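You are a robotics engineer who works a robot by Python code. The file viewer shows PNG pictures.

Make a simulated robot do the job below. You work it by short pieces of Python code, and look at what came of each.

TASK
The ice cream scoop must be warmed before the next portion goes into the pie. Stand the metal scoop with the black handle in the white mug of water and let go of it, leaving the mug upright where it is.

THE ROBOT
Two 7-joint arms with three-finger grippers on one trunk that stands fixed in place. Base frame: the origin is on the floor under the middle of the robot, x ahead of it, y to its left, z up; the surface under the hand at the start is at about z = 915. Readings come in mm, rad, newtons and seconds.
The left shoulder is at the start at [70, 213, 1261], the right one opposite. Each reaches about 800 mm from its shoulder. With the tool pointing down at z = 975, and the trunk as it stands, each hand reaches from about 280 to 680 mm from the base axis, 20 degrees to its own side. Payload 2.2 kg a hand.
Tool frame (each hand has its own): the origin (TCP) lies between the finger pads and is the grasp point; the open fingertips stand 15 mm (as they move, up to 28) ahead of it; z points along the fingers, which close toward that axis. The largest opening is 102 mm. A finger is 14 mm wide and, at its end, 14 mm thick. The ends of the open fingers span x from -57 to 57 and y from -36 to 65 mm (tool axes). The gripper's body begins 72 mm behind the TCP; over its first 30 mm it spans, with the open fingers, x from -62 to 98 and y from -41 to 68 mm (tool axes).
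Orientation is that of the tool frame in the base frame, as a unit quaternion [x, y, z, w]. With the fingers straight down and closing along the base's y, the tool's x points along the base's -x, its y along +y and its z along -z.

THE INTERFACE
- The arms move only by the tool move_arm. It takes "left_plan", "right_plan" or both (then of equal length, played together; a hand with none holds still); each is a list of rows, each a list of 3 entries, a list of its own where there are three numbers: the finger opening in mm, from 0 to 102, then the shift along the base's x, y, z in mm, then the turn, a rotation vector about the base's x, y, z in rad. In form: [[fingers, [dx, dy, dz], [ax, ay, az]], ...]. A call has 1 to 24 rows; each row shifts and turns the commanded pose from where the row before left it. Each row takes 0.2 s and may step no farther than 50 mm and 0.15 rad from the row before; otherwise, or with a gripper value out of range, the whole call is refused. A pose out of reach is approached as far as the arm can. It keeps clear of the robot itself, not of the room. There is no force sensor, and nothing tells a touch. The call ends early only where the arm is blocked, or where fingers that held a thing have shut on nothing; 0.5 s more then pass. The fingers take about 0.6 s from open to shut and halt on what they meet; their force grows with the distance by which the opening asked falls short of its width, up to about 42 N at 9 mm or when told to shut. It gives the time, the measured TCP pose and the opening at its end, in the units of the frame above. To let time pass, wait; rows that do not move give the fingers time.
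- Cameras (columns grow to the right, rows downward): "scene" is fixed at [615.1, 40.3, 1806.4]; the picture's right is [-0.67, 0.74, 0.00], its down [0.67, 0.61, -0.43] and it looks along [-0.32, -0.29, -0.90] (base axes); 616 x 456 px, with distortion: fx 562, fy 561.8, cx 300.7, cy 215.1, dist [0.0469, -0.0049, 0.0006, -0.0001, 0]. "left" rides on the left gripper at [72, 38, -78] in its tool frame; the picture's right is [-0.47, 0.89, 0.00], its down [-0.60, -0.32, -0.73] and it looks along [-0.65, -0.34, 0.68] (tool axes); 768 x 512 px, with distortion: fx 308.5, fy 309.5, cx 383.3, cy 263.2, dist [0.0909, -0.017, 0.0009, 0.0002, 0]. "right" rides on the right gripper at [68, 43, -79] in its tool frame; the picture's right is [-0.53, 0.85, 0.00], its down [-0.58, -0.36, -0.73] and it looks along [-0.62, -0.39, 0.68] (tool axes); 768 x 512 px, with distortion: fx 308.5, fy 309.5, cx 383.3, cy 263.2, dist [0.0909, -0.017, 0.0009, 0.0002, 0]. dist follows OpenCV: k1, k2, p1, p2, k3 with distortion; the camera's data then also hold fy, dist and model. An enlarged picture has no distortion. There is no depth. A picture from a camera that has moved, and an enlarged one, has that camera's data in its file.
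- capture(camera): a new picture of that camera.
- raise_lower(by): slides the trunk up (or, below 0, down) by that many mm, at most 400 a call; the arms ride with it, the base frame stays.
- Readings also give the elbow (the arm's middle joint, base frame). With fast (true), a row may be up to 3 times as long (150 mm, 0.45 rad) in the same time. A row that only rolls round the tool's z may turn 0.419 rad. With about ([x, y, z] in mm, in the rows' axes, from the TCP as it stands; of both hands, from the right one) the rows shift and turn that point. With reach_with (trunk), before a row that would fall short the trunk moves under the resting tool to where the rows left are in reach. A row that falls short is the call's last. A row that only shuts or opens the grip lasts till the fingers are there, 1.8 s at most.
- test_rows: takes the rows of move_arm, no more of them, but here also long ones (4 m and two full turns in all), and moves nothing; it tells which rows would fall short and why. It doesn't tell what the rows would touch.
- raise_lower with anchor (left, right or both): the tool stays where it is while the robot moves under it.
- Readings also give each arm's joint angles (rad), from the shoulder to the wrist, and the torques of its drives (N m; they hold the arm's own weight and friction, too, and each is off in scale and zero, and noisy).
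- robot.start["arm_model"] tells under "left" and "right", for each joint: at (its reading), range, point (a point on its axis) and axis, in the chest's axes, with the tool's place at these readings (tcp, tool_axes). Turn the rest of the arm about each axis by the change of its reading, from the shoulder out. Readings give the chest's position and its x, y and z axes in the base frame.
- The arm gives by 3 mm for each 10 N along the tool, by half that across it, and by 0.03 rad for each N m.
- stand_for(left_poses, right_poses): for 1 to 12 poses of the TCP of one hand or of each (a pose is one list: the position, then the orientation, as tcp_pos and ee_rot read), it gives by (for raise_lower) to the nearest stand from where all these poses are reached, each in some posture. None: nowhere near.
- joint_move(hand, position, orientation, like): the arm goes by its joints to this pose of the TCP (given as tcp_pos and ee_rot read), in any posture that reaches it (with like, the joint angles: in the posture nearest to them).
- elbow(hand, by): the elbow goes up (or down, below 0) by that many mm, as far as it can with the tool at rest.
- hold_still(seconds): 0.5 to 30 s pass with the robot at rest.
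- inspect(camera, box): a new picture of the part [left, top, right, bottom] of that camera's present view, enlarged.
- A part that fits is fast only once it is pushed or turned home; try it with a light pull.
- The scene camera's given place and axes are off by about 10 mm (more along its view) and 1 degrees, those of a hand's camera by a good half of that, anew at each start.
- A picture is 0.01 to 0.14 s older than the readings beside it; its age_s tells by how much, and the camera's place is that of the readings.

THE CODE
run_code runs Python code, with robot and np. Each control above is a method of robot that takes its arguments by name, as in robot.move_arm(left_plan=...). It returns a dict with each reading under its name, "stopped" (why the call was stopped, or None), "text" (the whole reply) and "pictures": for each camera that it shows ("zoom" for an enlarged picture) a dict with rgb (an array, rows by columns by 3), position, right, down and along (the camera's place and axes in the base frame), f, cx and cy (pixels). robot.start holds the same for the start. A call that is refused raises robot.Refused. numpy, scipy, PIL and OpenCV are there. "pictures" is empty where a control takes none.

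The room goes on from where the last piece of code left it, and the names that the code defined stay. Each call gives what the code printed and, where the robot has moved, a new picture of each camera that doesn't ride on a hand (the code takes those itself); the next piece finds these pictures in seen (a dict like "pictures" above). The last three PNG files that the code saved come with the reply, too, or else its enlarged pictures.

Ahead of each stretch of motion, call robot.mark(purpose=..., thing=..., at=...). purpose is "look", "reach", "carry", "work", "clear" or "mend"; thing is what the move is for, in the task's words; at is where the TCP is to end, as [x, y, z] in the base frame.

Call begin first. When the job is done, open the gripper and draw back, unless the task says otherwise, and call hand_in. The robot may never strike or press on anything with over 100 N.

Request:
begin()

```text
The code runs in /workdir/runs/start0.
t: 0.0
left_tcp_pos: [476.1, 28.8, 1224.5]
left_ee_rot: [0.0, 1.0, -0.001, -0.001]
left_gripper_width: 100.0
left_joint angles: [1.737, 0.236, -1.206, 1.408, 1.676, -1.991, 1.225]
left_joint torques: [13.6, 0.13, 5.8, -0.83, -0.13, -0.13, -0.08]
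left_elbow: [363.4, 256.6, 1319.9]
right_tcp_pos: [482.7, -342.6, 1286.0]
right_ee_rot: [0.0, 1.0, 0.0, 0.0]
right_gripper_width: 100.1
right_joint angles: [2.143, 0.897, -1.651, 1.325, -1.302, 2.011, -2.669]
right_joint torques: [12.93, -2.75, 5.56, -1.68, 0.12, -0.11, 0.05]
right_elbow: [248.4, -429.5, 1374.6]
trunk travel left (down, up): [-799.0, 141.0]
chest position: [0.4, 0.6, 1261.0]
chest axes: [[1.0, -0.0002, 0.0], [0.0002, 1.0, 0.0], [0.0, 0.0, 1.0]]
at 0 s; pictures: scene
```

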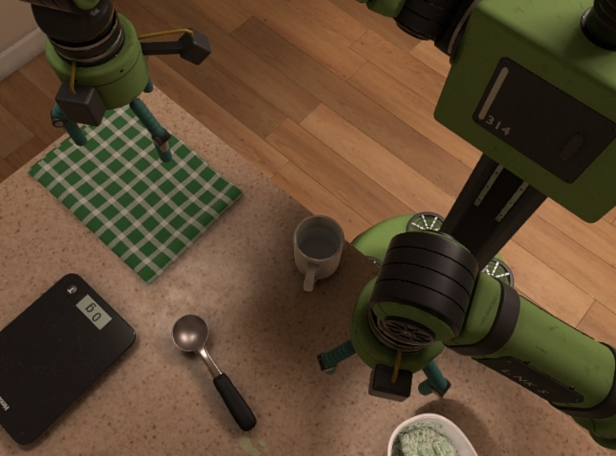

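```python
from PIL import Image
import cv2
print(robot.start.keys())
print(robot.start['arm_model'])
P={}
for c in ['scene','left','right']:
    r=robot.capture(camera=c)
    p=r['pictures'][c]; P[c]=p
    print(c,{k:v for k,v in p.items() if k!='rgb'})
    Image.fromarray(p['rgb']).save(f'{c}0.png')
```

```text
dict_keys(['stopped', 'text', 't', 'left_tcp_pos', 'left_ee_rot', 'left_gripper_width', 'left_joint angles', 'left_joint torques', 'left_elbow', 'right_tcp_pos', 'right_ee_rot', 'right_gripper_width', 'right_joint angles', 'right_joint torques', 'right_elbow', 'trunk travel left (down, up)', 'chest position', 'chest axes', 'pictures', 'arm_model'])
{'left': {'at': [1.73643, 0.23527, -1.20532, 1.40918, 1.67587, -1.99212, 1.22592], 'range': [[-1.15192, 2.96706], [-0.40143, 2.56563], [-2.56563, 2.56563], [0.03491, 2.51327], [-2.86234, 2.86234], [-2.00713, 2.00713], [-3.00197, 3.00197]], 'point': [[70.0, 146.2, 0.0], [70.0, 213.3, 0.0], [156.8, 234.4, 14.5], [363.8, 257.5, 59.5], [417.7, 191.8, 98.7], [476.1, 29.2, 176.1], [476.1, 29.2, 121.1]], 'axis': [[0.0, -1.0, 0.0], [-0.1648, 0.0, 0.9863], [-0.9592, -0.2331, -0.1603], [0.2361, -0.3475, -0.9075], [-0.3082, 0.8589, -0.409], [-0.9412, -0.3377, 0.0001], [0.0, 0.0, 1.0]], 'slides': [False, False, False, False, False, False, False], 'tcp': [476.0, 29.2, -37.4], 'tool_axes': [[-1.0, 0.0003, 0.0], [0.0003, 1.0, 0.0], [0.0, 0.0, -1.0]]}, 'right': {'at': [2.14257, 0.8971, -1.65178, 1.32436, -1.30114, 2.00992, -2.66843], 'range': [[-1.15192, 2.96706], [-0.40143, 2.56563], [-2.56563, 2.56563], [0.03491, 2.51327], [-2.86234, 2.86234], [-2.00713, 2.00713], [-3.00197, 3.00197]], 'point': [[70.0, -146.2, 0.0], [70.0, -213.3, 0.0], [117.5, -284.0, 30.5], [248.3, -431.2, 112.0], [329.8, -420.6, 156.8], [482.3, -342.5, 237.3], [482.3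, -342.5, 182.3]], 'axis': [[0.0, -1.0, 0.0], [0.5411, 0.0, -0.8409], [0.5246, -0.7816, 0.3376], [-0.4862, 0.0504, 0.8724], [0.8057, 0.4123, 0.4253], [-0.4556, 0.8902, 0.0], [0.0001, 0.0, -1.0]], 'slides': [False, False, False, False, False, False, False], 'tcp': [482.3, -342.5, 23.8], 'tool_axes': [[-1.0, 0.0001, -0.0001], [0.0001, 1.0, 0.0], [0.0001, 0.0, -1.0]]}}
scene {'position': array([ 615.1,   40.3, 1806.4]), 'right': array([-0.6739,  0.7388,  0.    ]), 'down': array([ 0.6672,  0.6086, -0.4295]), 'along': array([-0.3173, -0.2894, -0.9031]), 'f': 562.0, 'cx': 300.7, 'cy': 215.1, 'fy': 561.8, 'dist': array([ 0.0469, -0.0049,  0.0006, -0.0001,  0.    ]), 'model': 'radial', 'age_s': 0.028}
left {'position': array([ 404.2,   67. , 1303.2]), 'right': array([ 4.652e-01,  8.851e-01, -1.000e-04]), 'down': array([ 0.6031, -0.3169,  0.732 ]), 'along': array([ 0.6479, -0.3407, -0.6813]), 'f': 308.5, 'cx': 383.3, 'cy': 263.2, 'fy': 309.5, 'dist': array([ 0.0909, -0.017 ,  0.0009,  0.0002,  0.    ]), 'model': 'radial', 'age_s': 0.044}
right {'position': array([ 413.7, -299.9, 1362.5]), 'right': array([5.342e-01, 8.453e-01, 1.000e-04]), 'down': array([ 0.5775, -0.3651,  0.7302]), 'along': array([ 0.6173, -0.3901, -0.6832]), 'f': 308.5, 'cx': 383.3, 'cy': 263.2, 'fy': 309.5, 'dist': array([ 0.0909, -0.017 ,  0.0009,  0.0002,  0.    ]), 'model': 'radial', 'age_s': 0.027}
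at 0 s; pictures: scene0.png, left0.png, right0.png
```

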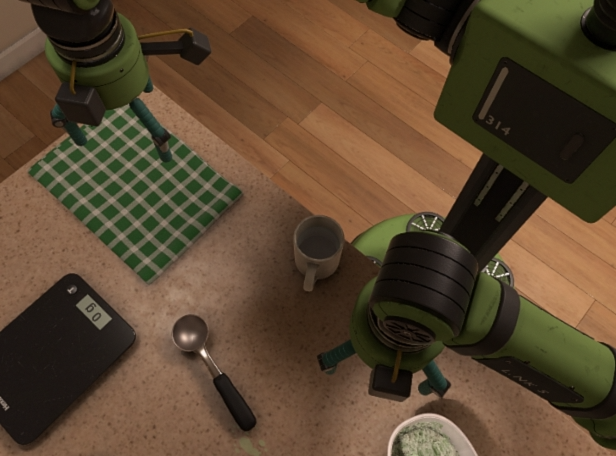

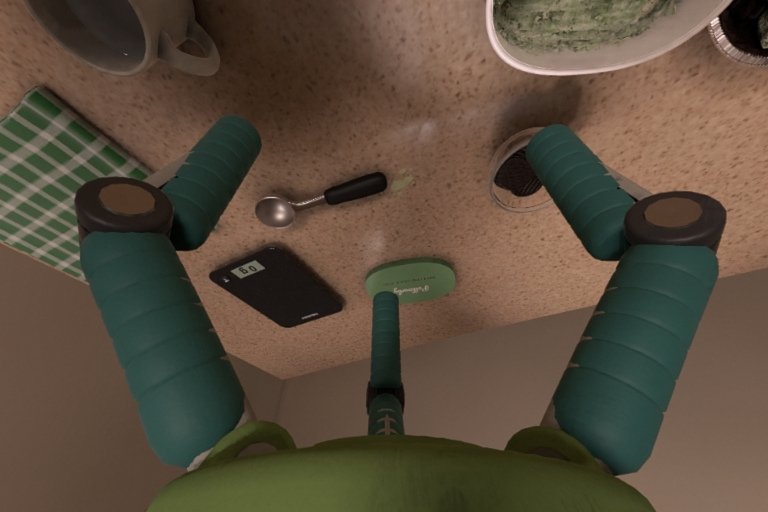

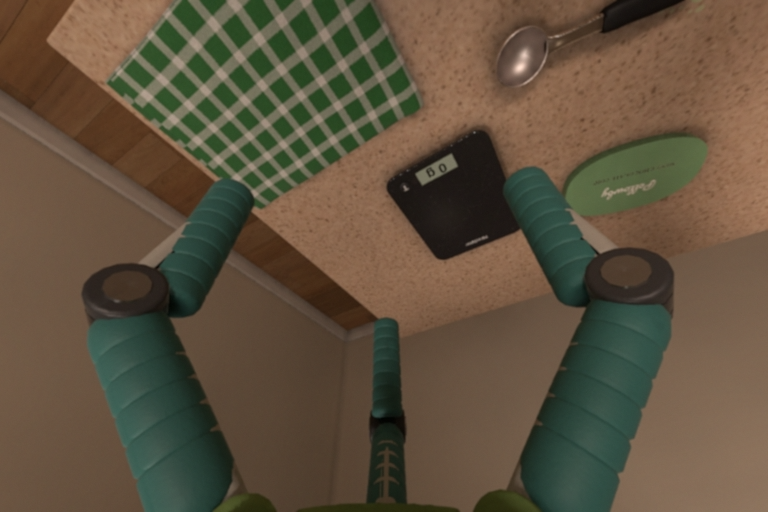

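```python
Z={}
def insp(cam,box,name):
    r=robot.inspect(camera=cam,box=box)
    p=r['pictures']['zoom']; Z[name]=p
    Image.fromarray(p['rgb']).save(name+'.png')
    print(name,p['rgb'].shape,{k:v for k,v in p.items() if k!='rgb'})
    return p
insp('scene',[150,300,290,440],'s_scoop')
insp('scene',[268,200,368,300],'s_mug')
insp('left',[240,140,420,260],'l_scoop')
```

```text
s_scoop (456, 616, 3) {'position': array([ 615.1,   40.3, 1806.4]), 'right': array([-0.6739,  0.7388,  0.    ]), 'down': array([ 0.6672,  0.6086, -0.4295]), 'along': array([-0.3173, -0.2894, -0.9031]), 'f': 1846.0, 'cx': 571.7, 'cy': -277.7, 'age_s': 0.028}
s_mug (456, 616, 3) {'position': array([ 615.1,   40.3, 1806.4]), 'right': array([-0.6739,  0.7388,  0.    ]), 'down': array([ 0.6672,  0.6086, -0.4295]), 'along': array([-0.3173, -0.2894, -0.9031]), 'f': 2561.6, 'cx': 229.1, 'cy': 68.8, 'age_s': 0.028}
l_scoop (512, 768, 3) {'position': array([ 404.2,   67. , 1303.2]), 'right': array([ 4.652e-01,  8.851e-01, -1.000e-04]), 'down': array([ 0.6031, -0.3169,  0.732 ]), 'along': array([ 0.6479, -0.3407, -0.6813]), 'f': 1335.3, 'cx': 609.1, 'cy': 525.0, 'age_s': 0.044}
at 0 s; pictures: s_scoop.png, s_mug.png, l_scoop.png
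```

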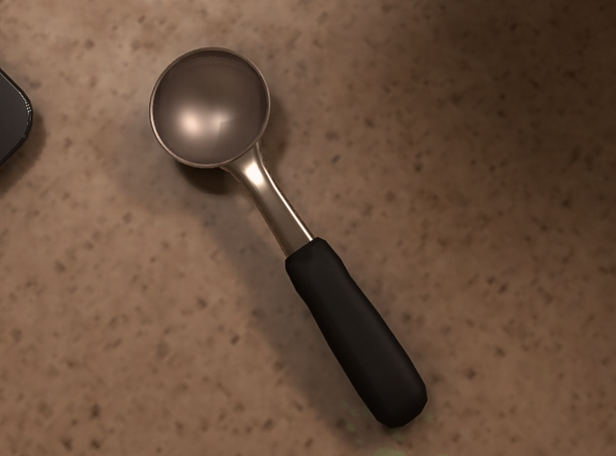

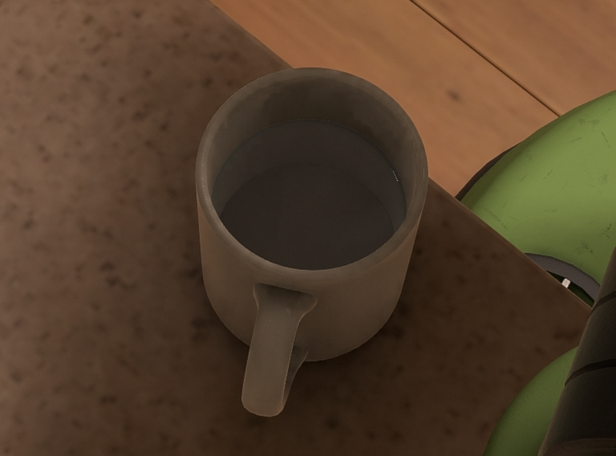

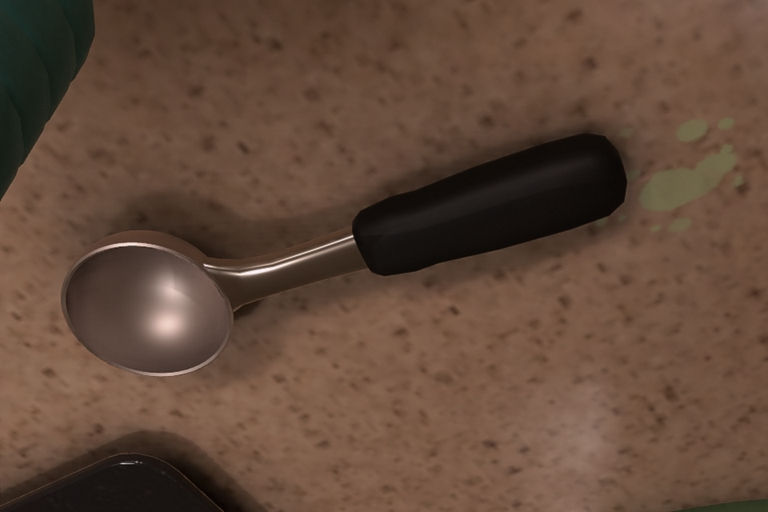

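```python
insp('left',[10,0,250,110],'l_mug')
insp('right',[480,0,720,110],'r_scoop')
def ray(p,u,v):
    if 'dist' in p and p.get('dist') is not None:
        K=np.array([[p['f'],0,p['cx']],[0,p.get('fy',p['f']),p['cy']],[0,0,1]])
        x,y=cv2.undistortPoints(np.array([[[u,v]]],float),K,np.array(p['dist']))[0,0]
    else:
        x=(u-p['cx'])/p['f']; y=(v-p['cy'])/p['f']
    d=np.array(p['right'])*x+np.array(p['down'])*y+np.array(p['along'])
    return np.array(p['position'],float),d/np.linalg.norm(d)
def onz(p,u,v,z):
    o,d=ray(p,u,v); return o+d*(z-o[2])/d[2]
def tri(obs):
    A=np.zeros((3,3));b=np.zeros(3)
    rs=[ray(*o) for o in obs]
    for o,d in rs:
        M=np.eye(3)-np.outer(d,d);A+=M;b+=M@o
    X=np.linalg.solve(A,b)
    return X,[round(float(np.linalg.norm(np.cross(X-o,d))),1) for o,d in rs]
def proj(p,X):
    X=np.atleast_2d(X)-np.array(p['position'])
    c=np.stack([X@p['right'],X@p['down'],X@p['along']],1)
    if 'dist' in p:
        K=np.array([[p['f'],0,p['cx']],[0,p.get('fy',p['f']),p['cy']],[0,0,1]])
        return cv2.projectPoints(c.astype(float),np.zeros(3),np.zeros(3),K,np.array(p['dist']))[0][:,0]
    return np.stack([c[:,0]/c[:,2]*p['f']+p['cx'],c[:,1]/c[:,2]*p['f']+p['cy']],1)
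np.set_printoptions(precision=3,suppress=True)
print('bowl',tri([(Z['s_scoop'],210,107),(Z['l_scoop'],148,309)]))
print('handle start',tri([(Z['s_scoop'],301,250),(Z['l_scoop'],360,247)]))
print('handle end',tri([(Z['s_scoop'],408,419),(Z['l_scoop'],623,172)]))
print('green spot',tri([(P['scene'],248,444),(P['left'],400,184)]))
```

```text
l_mug (512, 768, 3) {'position': array([ 404.2,   67. , 1303.2]), 'right': array([ 4.652e-01,  8.851e-01, -1.000e-04]), 'down': array([ 0.6031, -0.3169,  0.732 ]), 'along': array([ 0.6479, -0.3407, -0.6813]), 'f': 1098.5, 'cx': 1215.4, 'cy': 894.9, 'age_s': 0.044}
r_scoop (512, 768, 3) {'position': array([ 413.7, -299.9, 1362.5]), 'right': array([5.342e-01, 8.453e-01, 1.000e-04]), 'down': array([ 0.5775, -0.3651,  0.7302]), 'along': array([ 0.6173, -0.3901, -0.6832]), 'f': 1083.1, 'cx': -321.4, 'cy': 882.4, 'age_s': 0.027}
bowl (array([ 581.206, -222.103,  928.885]), [11.2, 11.2])
handle start (array([ 596.578, -141.765,  927.173]), [10.8, 10.8])
handle end (array([613.724, -51.402, 927.071]), [12.1, 12.1])
green spot (array([630.311, -39.252, 921.751]), [13.0, 13.0])
at 0 s; pictures: l_mug.png, r_scoop.png
```

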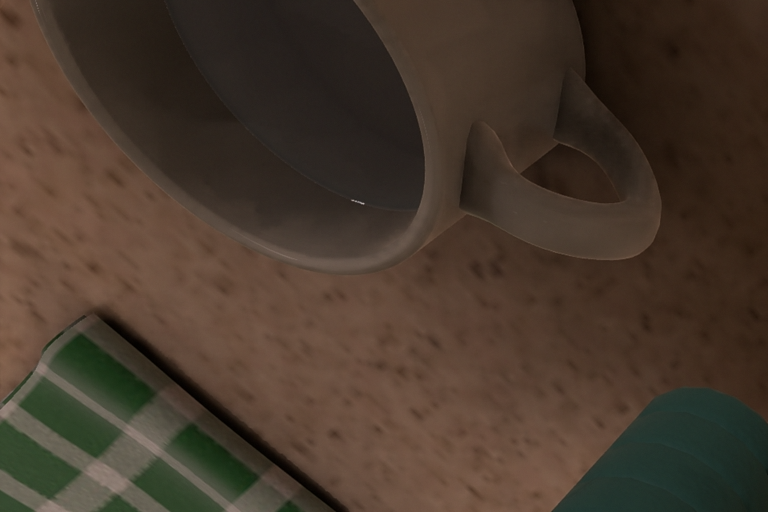

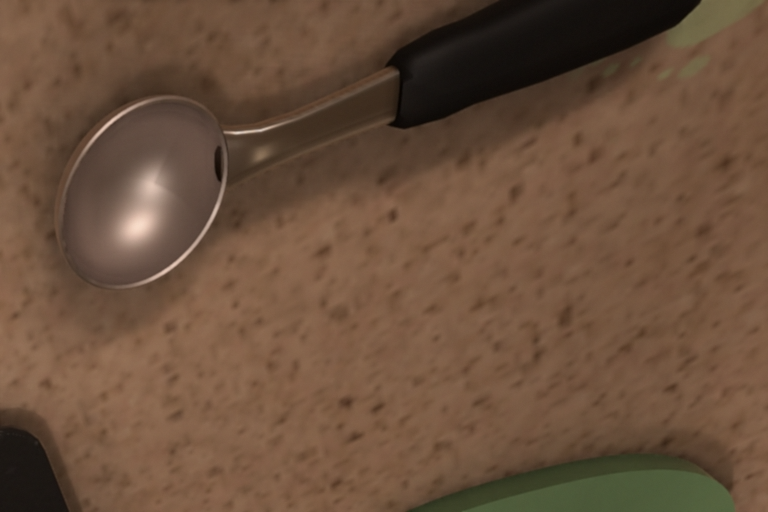

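```python
print('bowl L-R',tri([(Z['r_scoop'],142,192),(Z['l_scoop'],148,309)]))
print('hs L-R',tri([(Z['r_scoop'],397,92),(Z['l_scoop'],360,247)]))
print('bowl S-R',tri([(Z['r_scoop'],142,192),(Z['s_scoop'],210,107)]))
def ortho(p,z=915,x0=250,x1=850,y0=-600,y1=300,s=1.0):
    xs=np.arange(x0,x1,s);ys=np.arange(y0,y1,s)
    X,Y=np.meshgrid(xs,ys,indexing='ij')
    W=np.stack([X.ravel(),Y.ravel(),np.full(X.size,z)],1)-p['position']
    c=np.stack([W@p['right'],W@p['down'],W@p['along']],1)
    x=c[:,0]/c[:,2];y=c[:,1]/c[:,2]
    bad=(c[:,2]<=0)|(x*x+y*y>3)
    if 'dist' in p:
        k1,k2,p1,p2,k3=p['dist'];r2=x*x+y*y;g=1+k1*r2+k2*r2*r2
        x,y=x*g+2*p1*x*y+p2*(r2+2*x*x),y*g+p1*(r2+2*y*y)+2*p2*x*y
    u=x*p['f']+p['cx'];v=y*p.get('fy',p['f'])+p['cy'];u[bad]=-10
    return cv2.remap(p['rgb'],u.reshape(X.shape).astype('f4'),v.reshape(X.shape).astype('f4'),cv2.INTER_LINEAR)
for c in P:
    Image.fromarray(ortho(P[c])).save(f'o_{c}.png')
```

```text
bowl L-R (array([ 595.759, -221.085,  916.965]), [3.0, 3.0])
hs L-R (array([ 612.508, -139.371,  913.253]), [4.1, 4.1])
bowl S-R (array([ 578.545, -225.328,  958.303]), [4.2, 4.2])
at 0 s; pictures: o_scene.png, o_left.png, o_right.png
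```

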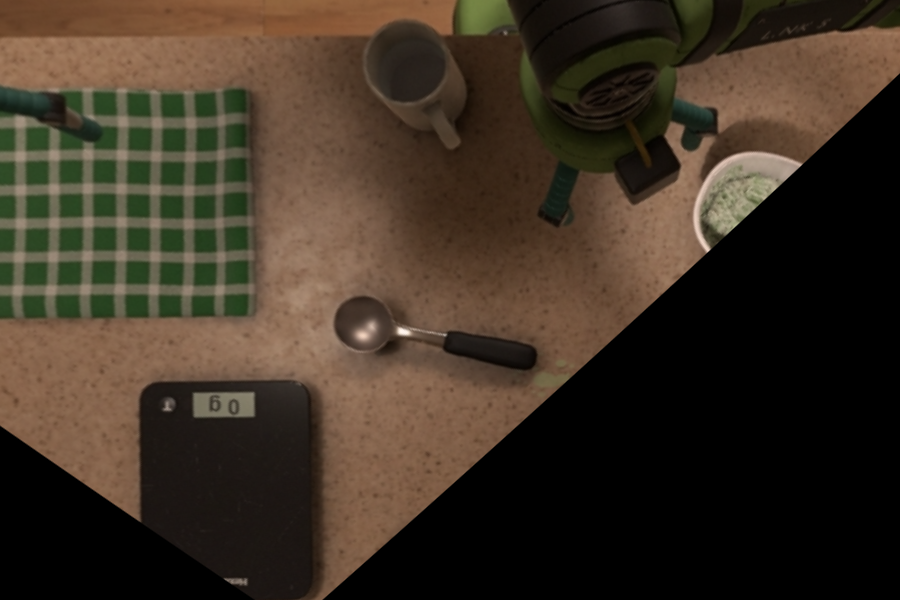

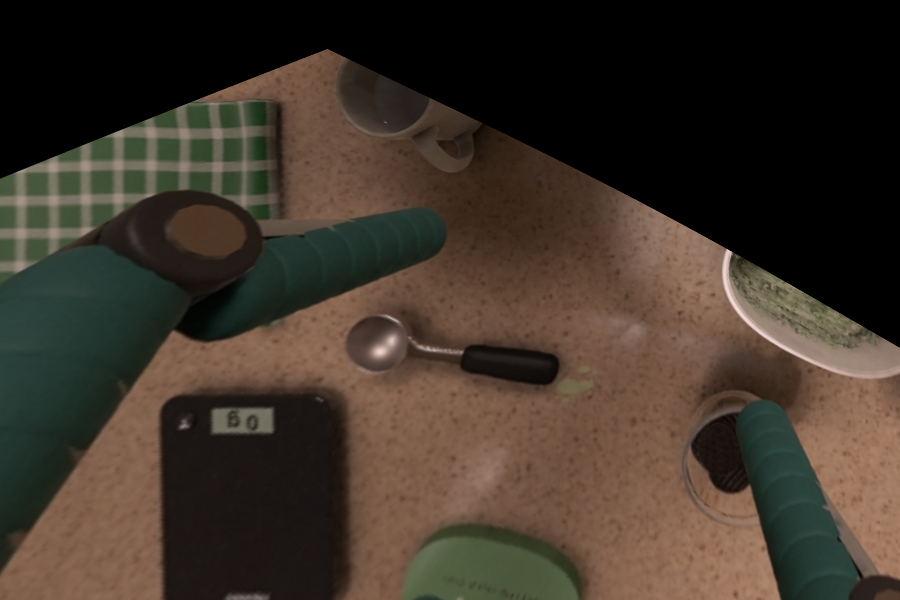

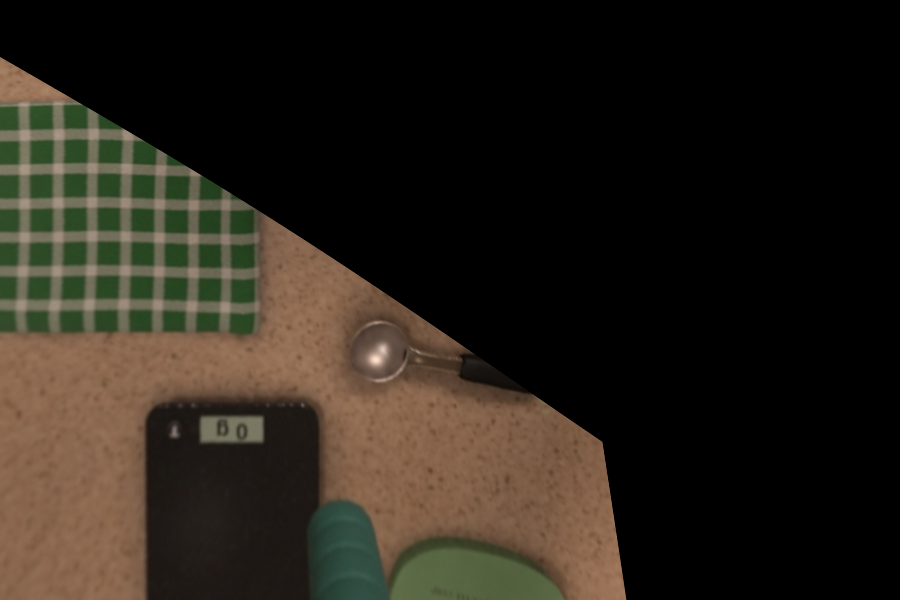

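```python
insp('scene',[20,0,230,175],'s_rhand')
insp('scene',[300,290,470,420],'s_lhand')
insp('right',[70,160,310,340],'r_f1')
print(proj(P['scene'],[P['right']['position'],robot.start['right_tcp_pos'],robot.start['left_tcp_pos']]))
```

```text
s_rhand (456, 616, 3) {'position': array([ 615.1,   40.3, 1806.4]), 'right': array([-0.674,  0.739,  0.   ]), 'down': array([ 0.667,  0.609, -0.429]), 'along': array([-0.317, -0.289, -0.903]), 'f': 1471.6, 'cx': 763.2, 'cy': 559.6, 'age_s': 0.028}
s_lhand (456, 616, 3) {'position': array([ 615.1,   40.3, 1806.4]), 'right': array([-0.674,  0.739,  0.   ]), 'down': array([ 0.667,  0.609, -0.429]), 'along': array([-0.317, -0.289, -0.903]), 'f': 1983.6, 'cx': 11.9, 'cy': -263.2, 'age_s': 0.028}
r_f1 (512, 768, 3) {'position': array([ 413.7, -299.9, 1362.5]), 'right': array([0.534, 0.845, 0.   ]), 'down': array([ 0.578, -0.365,  0.73 ]), 'along': array([ 0.617, -0.39 , -0.683]), 'f': 891.0, 'cx': 912.1, 'cy': 293.2, 'age_s': 0.027}
[[184.757  64.009]
 [124.975 126.382]
 [384.62  363.058]]
at 0 s; pictures: s_rhand.png, s_lhand.png, r_f1.png
```

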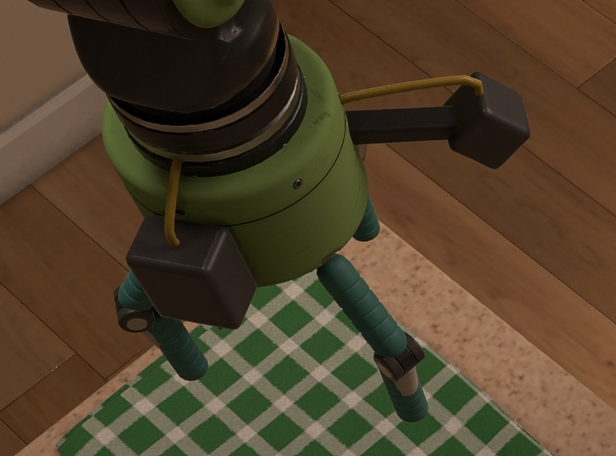

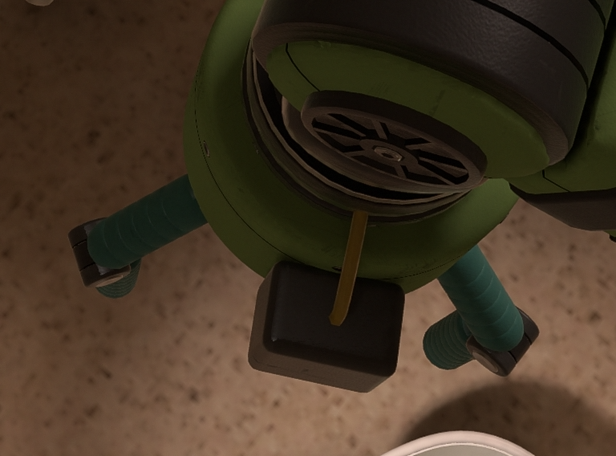

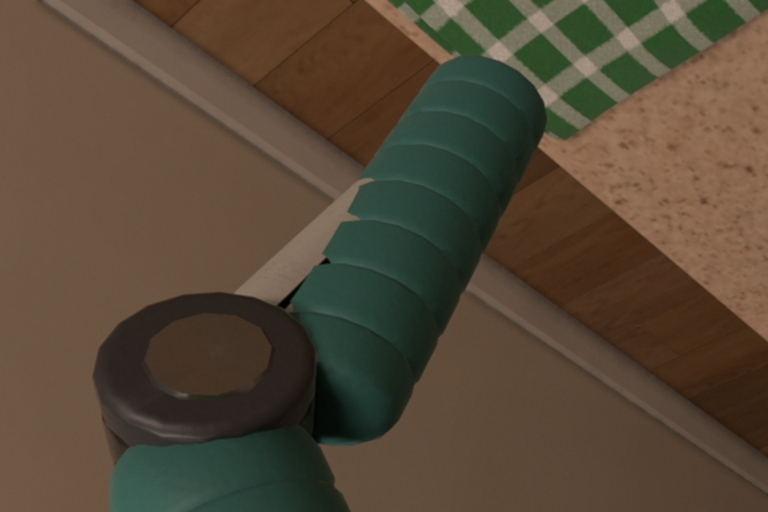

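```python
from scipy.spatial.transform import Rotation as Rot
def pose(r,h): return np.array(r[h+'_tcp_pos'],float),Rot.from_quat(r[h+'_ee_rot']).as_matrix()
def fingerpts(op=100,z=(15,8,0,-15)):
    out=[]
    for a in np.radians([90,210,330]):
        r=op/2+7
        out.append([[r*np.cos(a),r*np.sin(a),zz] for zz in z])
    return np.array(out)
def zoom(cam,box):
    return robot.inspect(camera=cam,box=[int(b) for b in box])['pictures']['zoom']
tiles=[];FT={}
for h,cs in [('right',[(527,195),(386,335),(228,205)]),('left',[(560,155),(386,310),(232,148)])]:
    t,R=pose(robot.start,h)
    row=[]
    for i,(u,v) in enumerate(cs):
        p=zoom(h,[u-72,v-48,u+72,v+48]);FT[h,i]=p
        im=p['rgb'].copy()
        for q in proj(p,fingerpts()[i]@R.T+t): cv2.circle(im,(int(q[0]),int(q[1])),4,(255,255,0),-1)
        row.append(im[:,128:640])
    tiles.append(np.hstack(row))
Image.fromarray(np.vstack(tiles)).save('ft.png')
```

```text
at 0 s; pictures: ft.png
```

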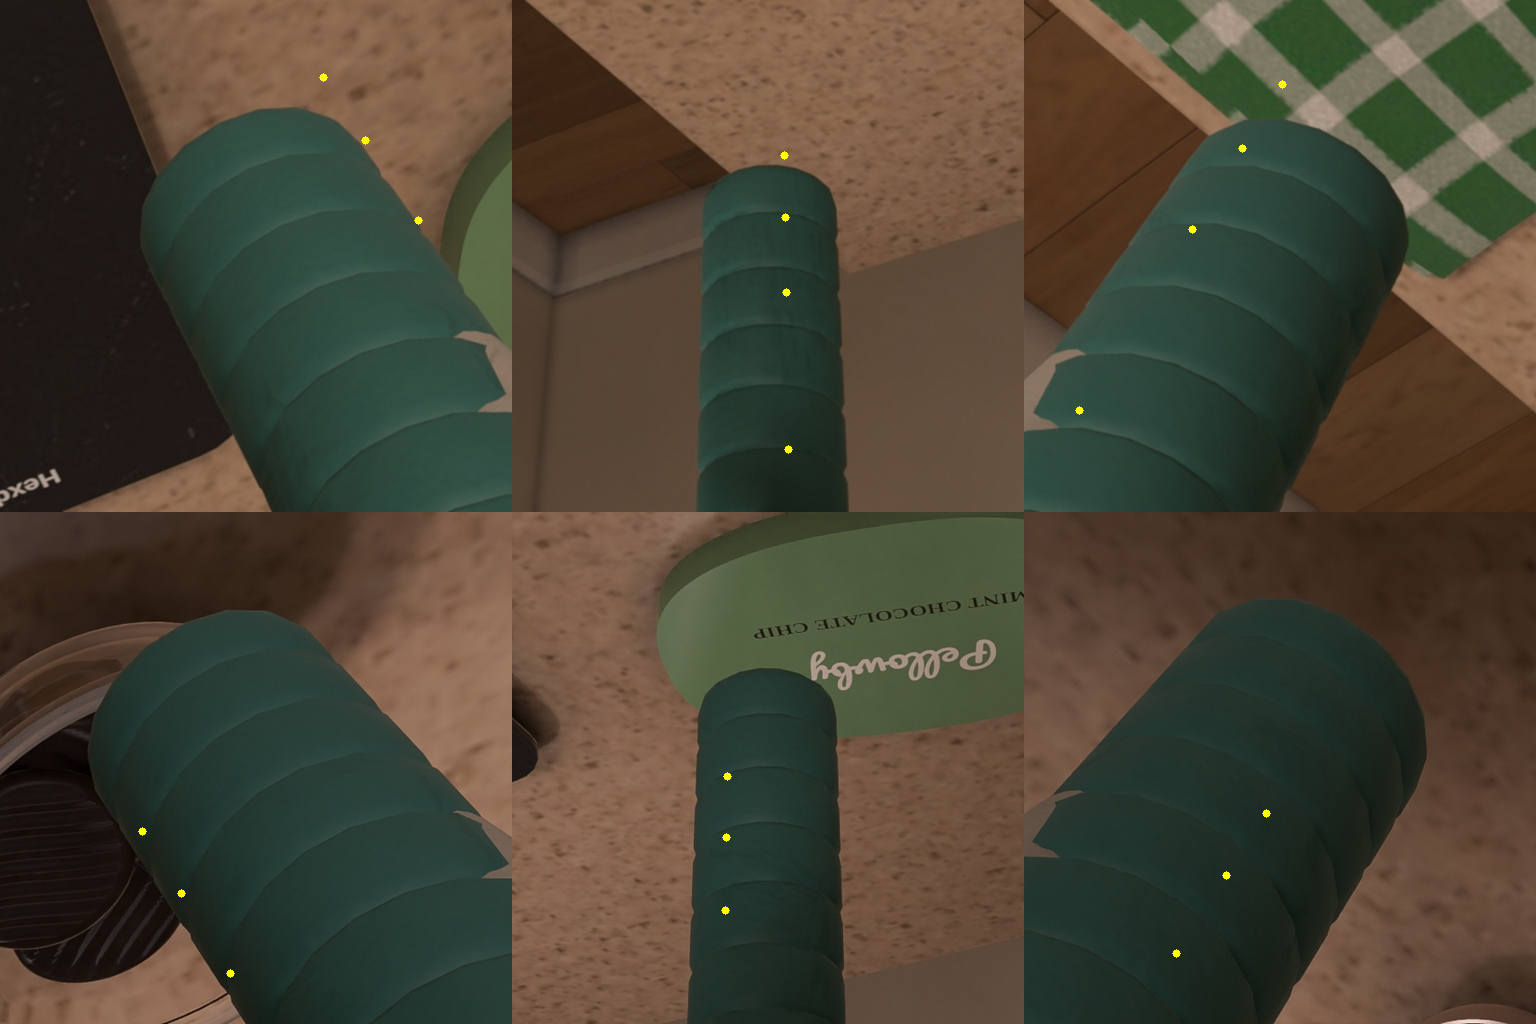

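```python
def norm_xy(p,uv):
    uv=np.atleast_2d(np.array(uv,float))
    if 'dist' in p:
        K=np.array([[p['f'],0,p['cx']],[0,p.get('fy',p['f']),p['cy']],[0,0,1]])
        return cv2.undistortPointsIter(uv[:,None,:],K,np.array(p['dist']),None,None,(3,50,1e-9))[:,0]
    return np.stack([(uv[:,0]-p['cx'])/p['f'],(uv[:,1]-p['cy'])/p['f']],1)
def teal(im):
    f=cv2.GaussianBlur(im.astype('f4'),(0,0),1.0)
    return ((f[...,1]-f[...,0])/(f[...,1]+f[...,0]+1)>0.06).astype('u1')
def outline(p,vmax,step=12):
    m=teal(p['rgb']);m=cv2.morphologyEx(m,cv2.MORPH_OPEN,np.ones((5,5)))
    cs,_=cv2.findContours(m,cv2.RETR_EXTERNAL,cv2.CHAIN_APPROX_NONE)
    c=max(cs,key=cv2.contourArea)[:,0]
    c=c[c[:,1]<vmax][::step]
    return c
SIL={};tiles=[]
for h in ['right','left']:
    row=[]
    for i in range(3):
        p=FT[h,i]
        if (h,i)==('left',1):
            f=cv2.GaussianBlur(p['rgb'].astype('f4'),(0,0),1.0)
            m=((f[...,2]-f[...,0])/(f[...,2]+f[...,0]+1)>0.0).astype('u1');m=cv2.morphologyEx(m,cv2.MORPH_OPEN,np.ones((5,5)))
            cs,_=cv2.findContours(m,cv2.RETR_EXTERNAL,cv2.CHAIN_APPROX_NONE);c=max(cs,key=cv2.contourArea)[:,0];c=c[c[:,1]<450][::12]
        else: c=outline(p,450)
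        if i==0: c=c[~((c[:,0]>480)&(c[:,1]>270))]
        if i==2: c=c[~((c[:,0]<280)&(c[:,1]>260))]
        SIL[h,i]=norm_xy(p,c)
        im=p['rgb'].copy()
        for q in c: cv2.circle(im,(int(q[0]),int(q[1])),2,(255,255,0),-1)
        row.append(im[:,128:640])
    tiles.append(np.hstack(row))
Image.fromarray(np.vstack(tiles)).save('ft.png')
# scene views of finger tips
SF={}
row=[]
for k,(u,v) in {('right',0):(165,153),('right',1):(77,136),('right',2):(148,86),('left',0):(425,388),('left',1):(330,370)}.items():
    p=zoom('scene',[u-40,v-30,u+40,v+30]);SF[k]=p
    t,R=pose(robot.start,k[0]);im=p['rgb'].copy()
    for q in proj(p,fingerpts()[k[1]]@R.T+t): cv2.circle(im,(int(q[0]),int(q[1])),2,(255,255,0),-1)
    row.append(im[78:378,158:458])
Image.fromarray(np.hstack(row)).save('sf.png')
```

```text
at 0 s; pictures: ft.png, sf.png
```

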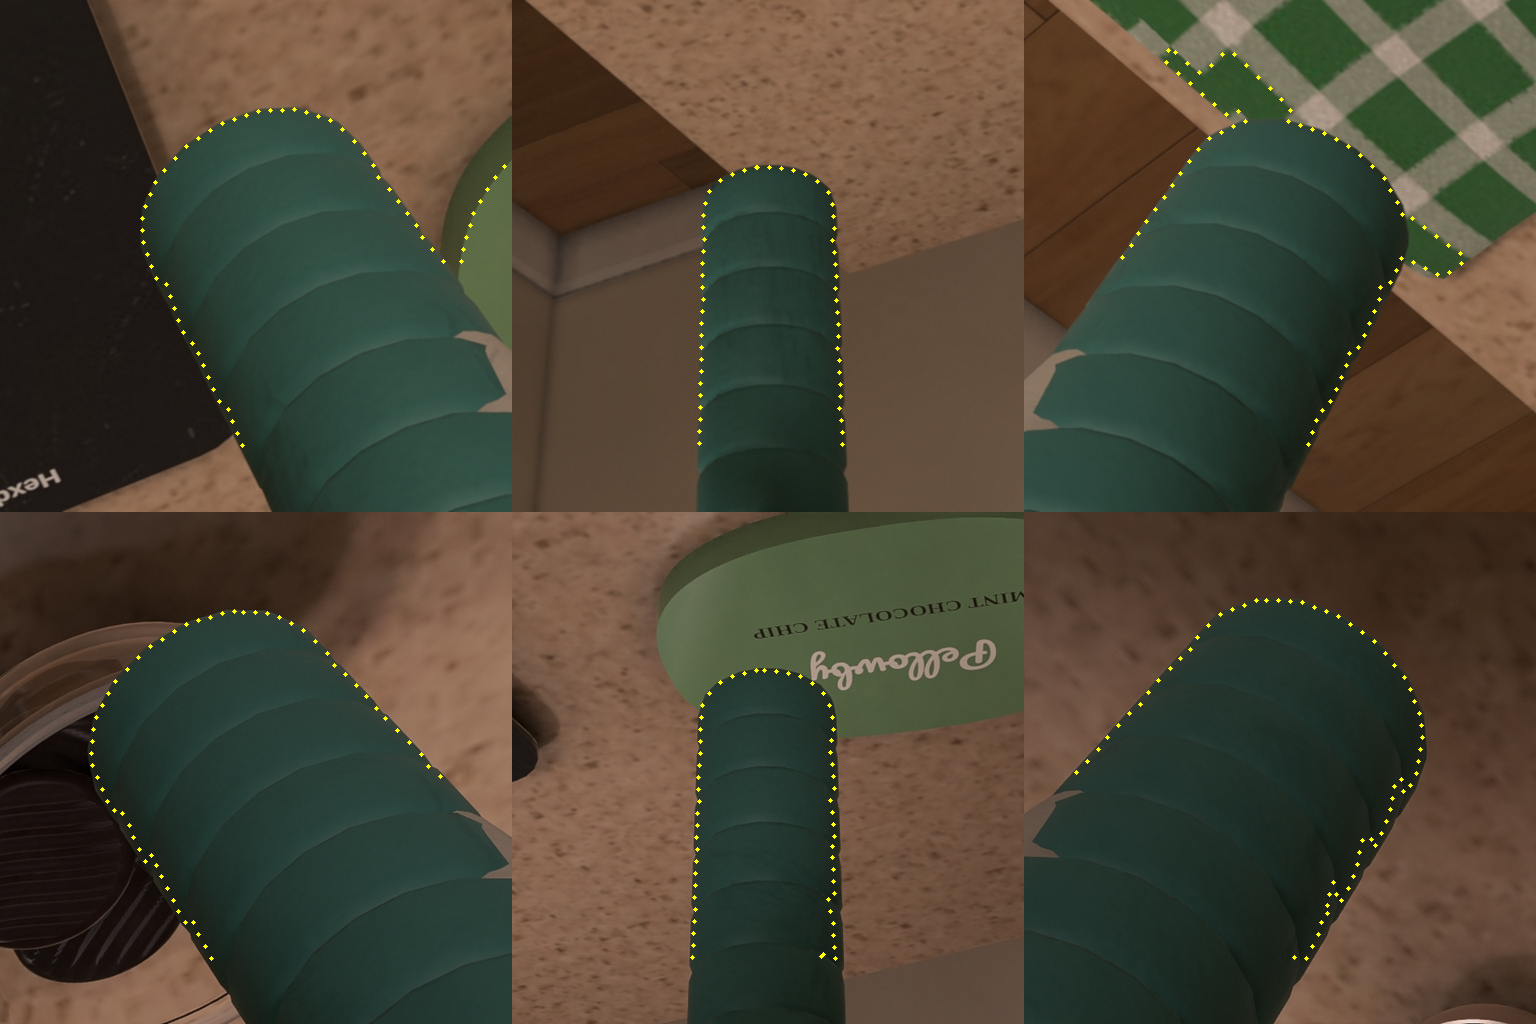

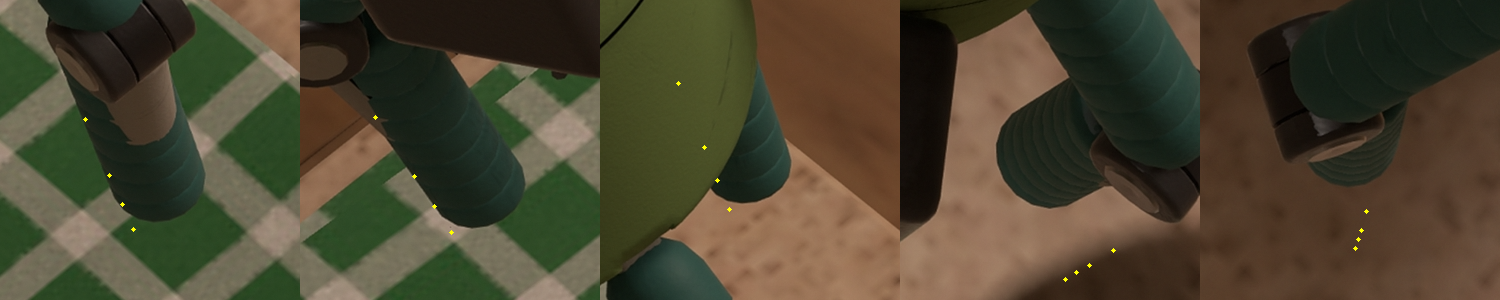

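```python
SS={('right',0):[(108,180),(118,205),(140,218),(162,221),(186,213),(201,197),(205,178),(197,148),(92,135)],
('right',1):[(430,198),(445,217),(470,227),(495,222),(515,205),(524,183),(518,160),(495,125),(405,162)],
('right',2):[(720,196),(742,202),(768,197),(785,180),(791,160),(783,130),(772,98)],
('left',0):[(1005,120),(997,145),(1001,172),(1018,195),(1045,207),(1070,204),(1030,98)],
('left',1):[(1312,168),(1330,182),(1353,186),(1378,178),(1393,160),(1402,130)]}
SSn={k:norm_xy(SF[k],[(u%300+158,v+78) for u,v in pts]) for k,pts in SS.items()}
from scipy.optimize import least_squares
def camRt(p):
    M=np.stack([p['right'],p['down'],p['along']],1);U,_,V=np.linalg.svd(M)
    return U@V,np.array(p['position'],float)
C0={}
for h in ['left','right']:
    t,R=pose(robot.start,h);Rc,tc=camRt(P[h]);C0[h]=(R.T@Rc,R.T@(tc-t))
C0['scene']=camRt(P['scene'])
print({k:v[1] for k,v in C0.items()})
def adj(c,x): return Rot.from_rotvec(x[3:6]).as_matrix()@C0[c][0],C0[c][1]+x[:3]
def sil_res(o,D,i,fp,op=100):
    # o, D in tool frame; fp: radial offset, radius, edge radius, taper, tip z, lean
    a=np.radians([90,210,330][i]);e=np.array([np.cos(a),np.sin(a),0])
    c=e*(op/2+7+fp[0])
    D=D/np.linalg.norm(D,axis=1,keepdims=True)
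    s0=D@(c+[0,0,3]-o)
    s=s0[:,None]+np.linspace(-25,25,201)[None]
    X=o+D[:,None,:]*s[...,None]-c
    dz=fp[4]-X[...,2]
    X=X-e*(fp[5]*dz)[...,None]
    q1=np.hypot(X[...,0],X[...,1])-(fp[1]+fp[3]*dz)+fp[2];q2=-dz+fp[2]
    sd=np.hypot(np.maximum(q1,0),np.maximum(q2,0))+np.minimum(np.maximum(q1,q2),0)-fp[2]
    return sd.min(1)
def hom(xy): return np.c_[xy,np.ones(len(xy))]
def res_f(x):
    r=[];fp=x[18:24]
    for j,h in enumerate(['left','right']):
        Rc,tc=adj(h,x[6*j:6*j+6])
        for i in range(3): r.append(sil_res(tc,hom(SIL[h,i])@Rc.T,i,fp)/0.4)
        r.append(x[6*j:6*j+3]/5);r.append(x[6*j+3:6*j+6]/0.01)
    Rc,tc=adj('scene',x[12:18])
    for (h,i),xy in SSn.items():
        t,R=pose(robot.start,h)
        r.append(sil_res(R.T@(tc-t),hom(xy)@(R.T@Rc).T,i,fp)/1.0)
    r.append(x[12:15]/12);r.append(x[15:18]/0.018)
    r.append((fp-[0,7,2.5,0,15,0])/[0.3,0.3,1,0.02,0.3,0.02])
    return np.concatenate(r)
x0=np.r_[np.zeros(18),0,7,2.5,0,15,0]
s=least_squares(res_f,x0,x_scale='jac',loss='soft_l1');s=least_squares(res_f,s.x,x_scale='jac',loss='cauchy',f_scale=1.5)
xf=s.x;print(xf.reshape(4,6),np.median(abs(s.fun)))
```

```text
{'left': array([ 72.057,  38.043, -78.632]), 'right': array([ 69. ,  42.7, -76.5]), 'scene': array([ 615.1,   40.3, 1806.4])}
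[[-4.725 -3.869  0.085  0.015 -0.008  0.012]
 [ 4.966  0.355  3.513 -0.026 -0.012 -0.012]
 [ 5.426  2.99  13.935  0.009 -0.012 -0.006]
 [-1.98   6.55  -2.502 -0.001 14.709  0.076]] 0.8356787134483734
at 0 s; pictures: none, as the robot has not moved
```

```python
def tilesof(cam,boxes): return [zoom(cam,b) for b in boxes]
def grid(x0,y0,x1,y1,w,h):
    return [[x,y,x+w,y+h] for x in np.linspace(x0,x1-w,int(np.ceil((x1-x0)/w*1.05))) for y in np.linspace(y0,y1-h,int(np.ceil((y1-y0)/h*1.05)))]
TL={'scene':tilesof('scene',grid(0,90,616,456,205,152)),
    'left':tilesof('left',grid(0,0,768,340,256,170)),
    'right':tilesof('right',grid(40,0,768,340,256,170))}
def mosaic(tl,Rc,tc,z=915,x0=280,x1=900,y0=-620,y1=300,s=0.5):
    xs=np.arange(x0,x1,s);ys=np.arange(y0,y1,s)
    X,Y=np.meshgrid(xs,ys,indexing='ij')
    c=(np.stack([X,Y,np.full(X.shape,z)],-1)-tc)@Rc
    x=(c[...,0]/c[...,2]).astype('f4');y=(c[...,1]/c[...,2]).astype('f4');x[c[...,2]<=1]=99
    out=np.zeros(X.shape+(3,),'u1')
    for p in tl:
        u=(x*p['f']+p['cx']).astype('f4');v=(y*p['f']+p['cy']).astype('f4')
        H,W=p['rgb'].shape[:2]
        m=(u>2)&(u<W-3)&(v>2)&(v<H-3)
        o=cv2.remap(p['rgb'],u,v,cv2.INTER_LINEAR);out[m]=o[m]
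    return out
def world(c,x,rd=None):
    j={'left':0,'right':1,'scene':2}[c];Rc,tc=adj(c,x[6*j:6*j+6])
    if c=='scene': return Rc,tc
    t,R=pose(rd or robot.start,c);return R@Rc,R@tc+t
MO={c:mosaic(TL[c],*world(c,xf)) for c in TL}
for c in MO: Image.fromarray(MO[c]).resize((920,620)).save(f'o_{c}.png')
```

```text
at 0 s; pictures: o_scene.png, o_left.png, o_right.png
```

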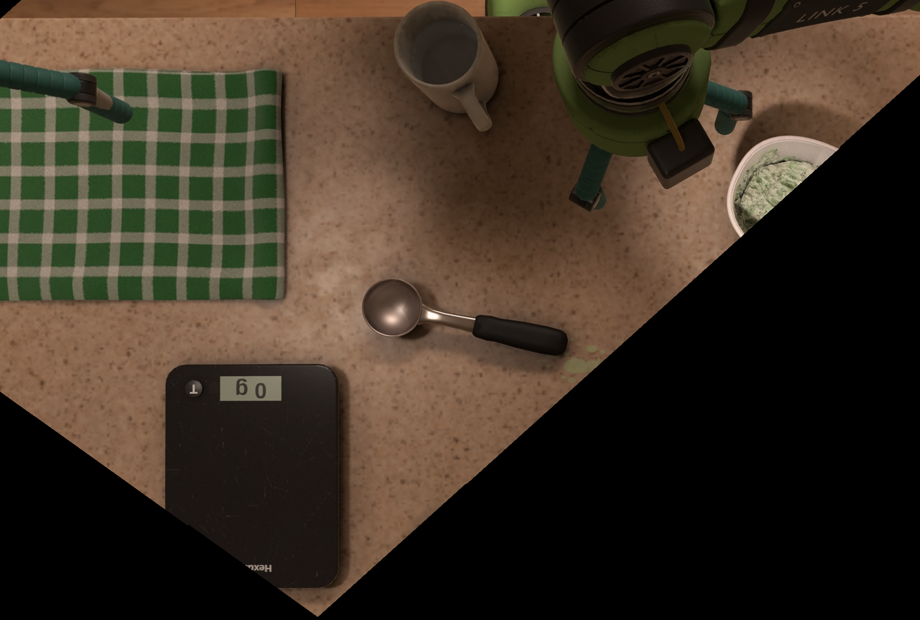

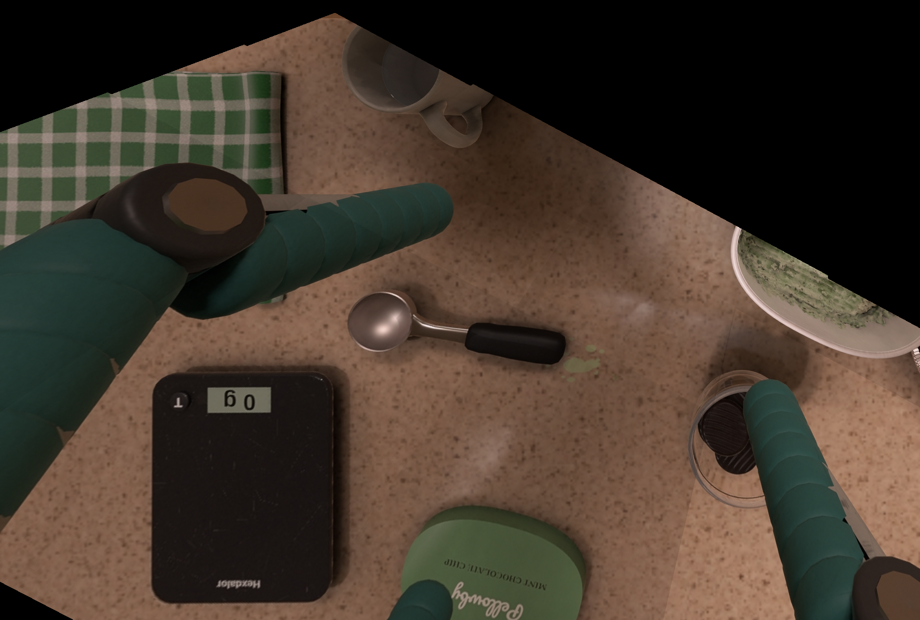

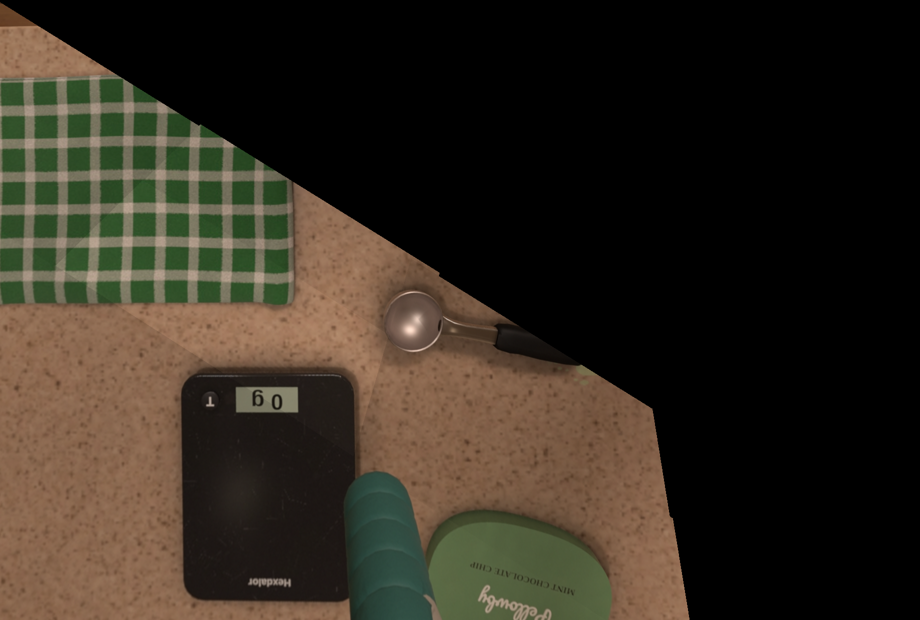

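```python
def prep(m):
    g=np.log(cv2.cvtColor(m,cv2.COLOR_RGB2GRAY).astype('f4')+5)
    f=cv2.GaussianBlur(m.astype('f4'),(0,0),2)
    ok=(f[...,0]>f[...,1]*1.22)&(f[...,0]>40)
    return cv2.GaussianBlur(g,(0,0),1.2)-cv2.GaussianBlur(g,(0,0),7),ok
def match(A,B,wa,wb,z=915,x0=280,y0=-620,s=0.5,hw=30,sr=36,step=40,thr=0.6):
    a,oa=prep(A);b,ob=prep(B);out=[]
    for i in range(hw+sr,a.shape[0]-hw-sr,step):
        for j in range(hw+sr,a.shape[1]-hw-sr,step):
            if oa[i-hw:i+hw,j-hw:j+hw].mean()<0.999 or ob[i-hw:i+hw,j-hw:j+hw].mean()<0.95: continue
            c=cv2.matchTemplate(b[i-hw-sr:i+hw+sr+1,j-hw-sr:j+hw+sr+1],a[i-hw:i+hw+1,j-hw:j+hw+1],cv2.TM_CCOEFF_NORMED)
            _,mx,_,(u,v)=cv2.minMaxLoc(c)
            if mx<thr or min(u,v)<1 or max(u,v)>2*sr-1: continue
            du=(c[v,u-1]-c[v,u+1])/(2*(c[v,u-1]-2*mx+c[v,u+1]));dv=(c[v-1,u]-c[v+1,u])/(2*(c[v-1,u]-2*mx+c[v+1,u]))
            out.append([x0+i*s,y0+j*s,x0+(i+v+dv-sr)*s,y0+(j+u+du-sr)*s])
    out=np.array(out)
    Hm,inl=cv2.findHomography(out[:,:2],out[:,2:],cv2.RANSAC,0.8);out=out[inl[:,0]>0]
    def toc(xy,w):
        c=(np.c_[xy,np.full(len(xy),z)]-w[1])@w[0];return c/c[:,2:]
    print(len(inl),len(out),(out[:,2:]-out[:,:2]).mean(0))
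    return toc(out[:,:2],wa),toc(out[:,2:],wb)
MT=[]
for a,b in [('scene','left'),('scene','right'),('left','right')]:
    MT.append((a,None,b,None)+match(MO[a],MO[b],world(a,xf),world(b,xf)))
def hit(w,D,z):
    d=D@w[0].T;return w[1]+d*((z-w[1][2])/d[:,2])[:,None]
def res_all(x):
    r=[res_f(x[:24])]
    for a,ra,b,rb,Da,Db in MT:
        r.append((hit(world(a,x,ra),Da,x[24])-hit(world(b,x,rb),Db,x[24]))[:,:2].ravel()/0.5)
    r.append([(x[24]-915)/5])
    return np.concatenate(r)
lb=np.full(25,-np.inf);ub=-lb;lb[18],ub[18]=-0.5,0.5;lb[20]=0.5;lb[22],ub[22]=14,16
xx=np.r_[xf,915];xx[18]=0;xx[20]=2
s=least_squares(res_all,xx,x_scale='jac',loss='soft_l1',bounds=(lb,ub));s=least_squares(res_all,s.x,x_scale='jac',loss='cauchy',f_scale=1.5,bounds=(lb,ub))
xa=s.x;print(xa[:24].reshape(4,6),xa[24]);n=len(res_f(xa[:24]));print(np.median(abs(s.fun[:n])),np.median(abs(s.fun[n:])))
```

```text
156 152 [0.066 0.321]
86 86 [ 1.268 11.469]
127 126 [ 2.175 12.525]
[[-2.471 -3.061 -4.281  0.01  -0.004  0.012]
 [ 7.226  6.641 -0.073  0.002 -0.005  0.002]
 [11.392  5.076 13.879  0.008 -0.004 -0.008]
 [ 0.462  6.687  0.5   -0.006 15.088  0.025]] 912.5736706145059
0.2816657924336541 0.08662540517468642
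at 0 s; pictures: none, as the robot has not moved
```

```python
def fix(p,c,rd=None,x=None):
    q=dict(p);Rc,tc=world(c,xa if x is None else x,rd)
    q['position']=tc;q['right'],q['down'],q['along']=Rc.T
    return q
ss,ls,rs=fix(Z['s_scoop'],'scene'),fix(Z['l_scoop'],'left'),fix(Z['r_scoop'],'right')
print('bowl',tri([(ss,210,107),(ls,148,309),(rs,142,192)]))
print('hstart',tri([(ss,301,250),(ls,362,247),(rs,397,94)]))
print('hend',tri([(ss,408,419),(ls,615,172)]))
sm,lm=fix(Z['s_mug'],'scene'),fix(Z['l_mug'],'left')
tiles=[]
for p in [sm,lm]:
    im=np.clip((p['rgb']/255.)**0.6*300,0,255).astype('u1');tiles.append(im)
Image.fromarray(tiles[0]).resize((1232,912),Image.BICUBIC).save('a.png');Image.fromarray(tiles[1]).save('b.png')
```

```text
bowl (array([ 586.308, -219.055,  938.281]), [0.5, 0.3, 0.8])
hstart (array([ 603.963, -140.249,  933.163]), [0.5, 0.7, 0.4])
hend (array([624.059, -53.415, 922.787]), [0.9, 0.9])
at 0 s; pictures: a.png, b.png
```

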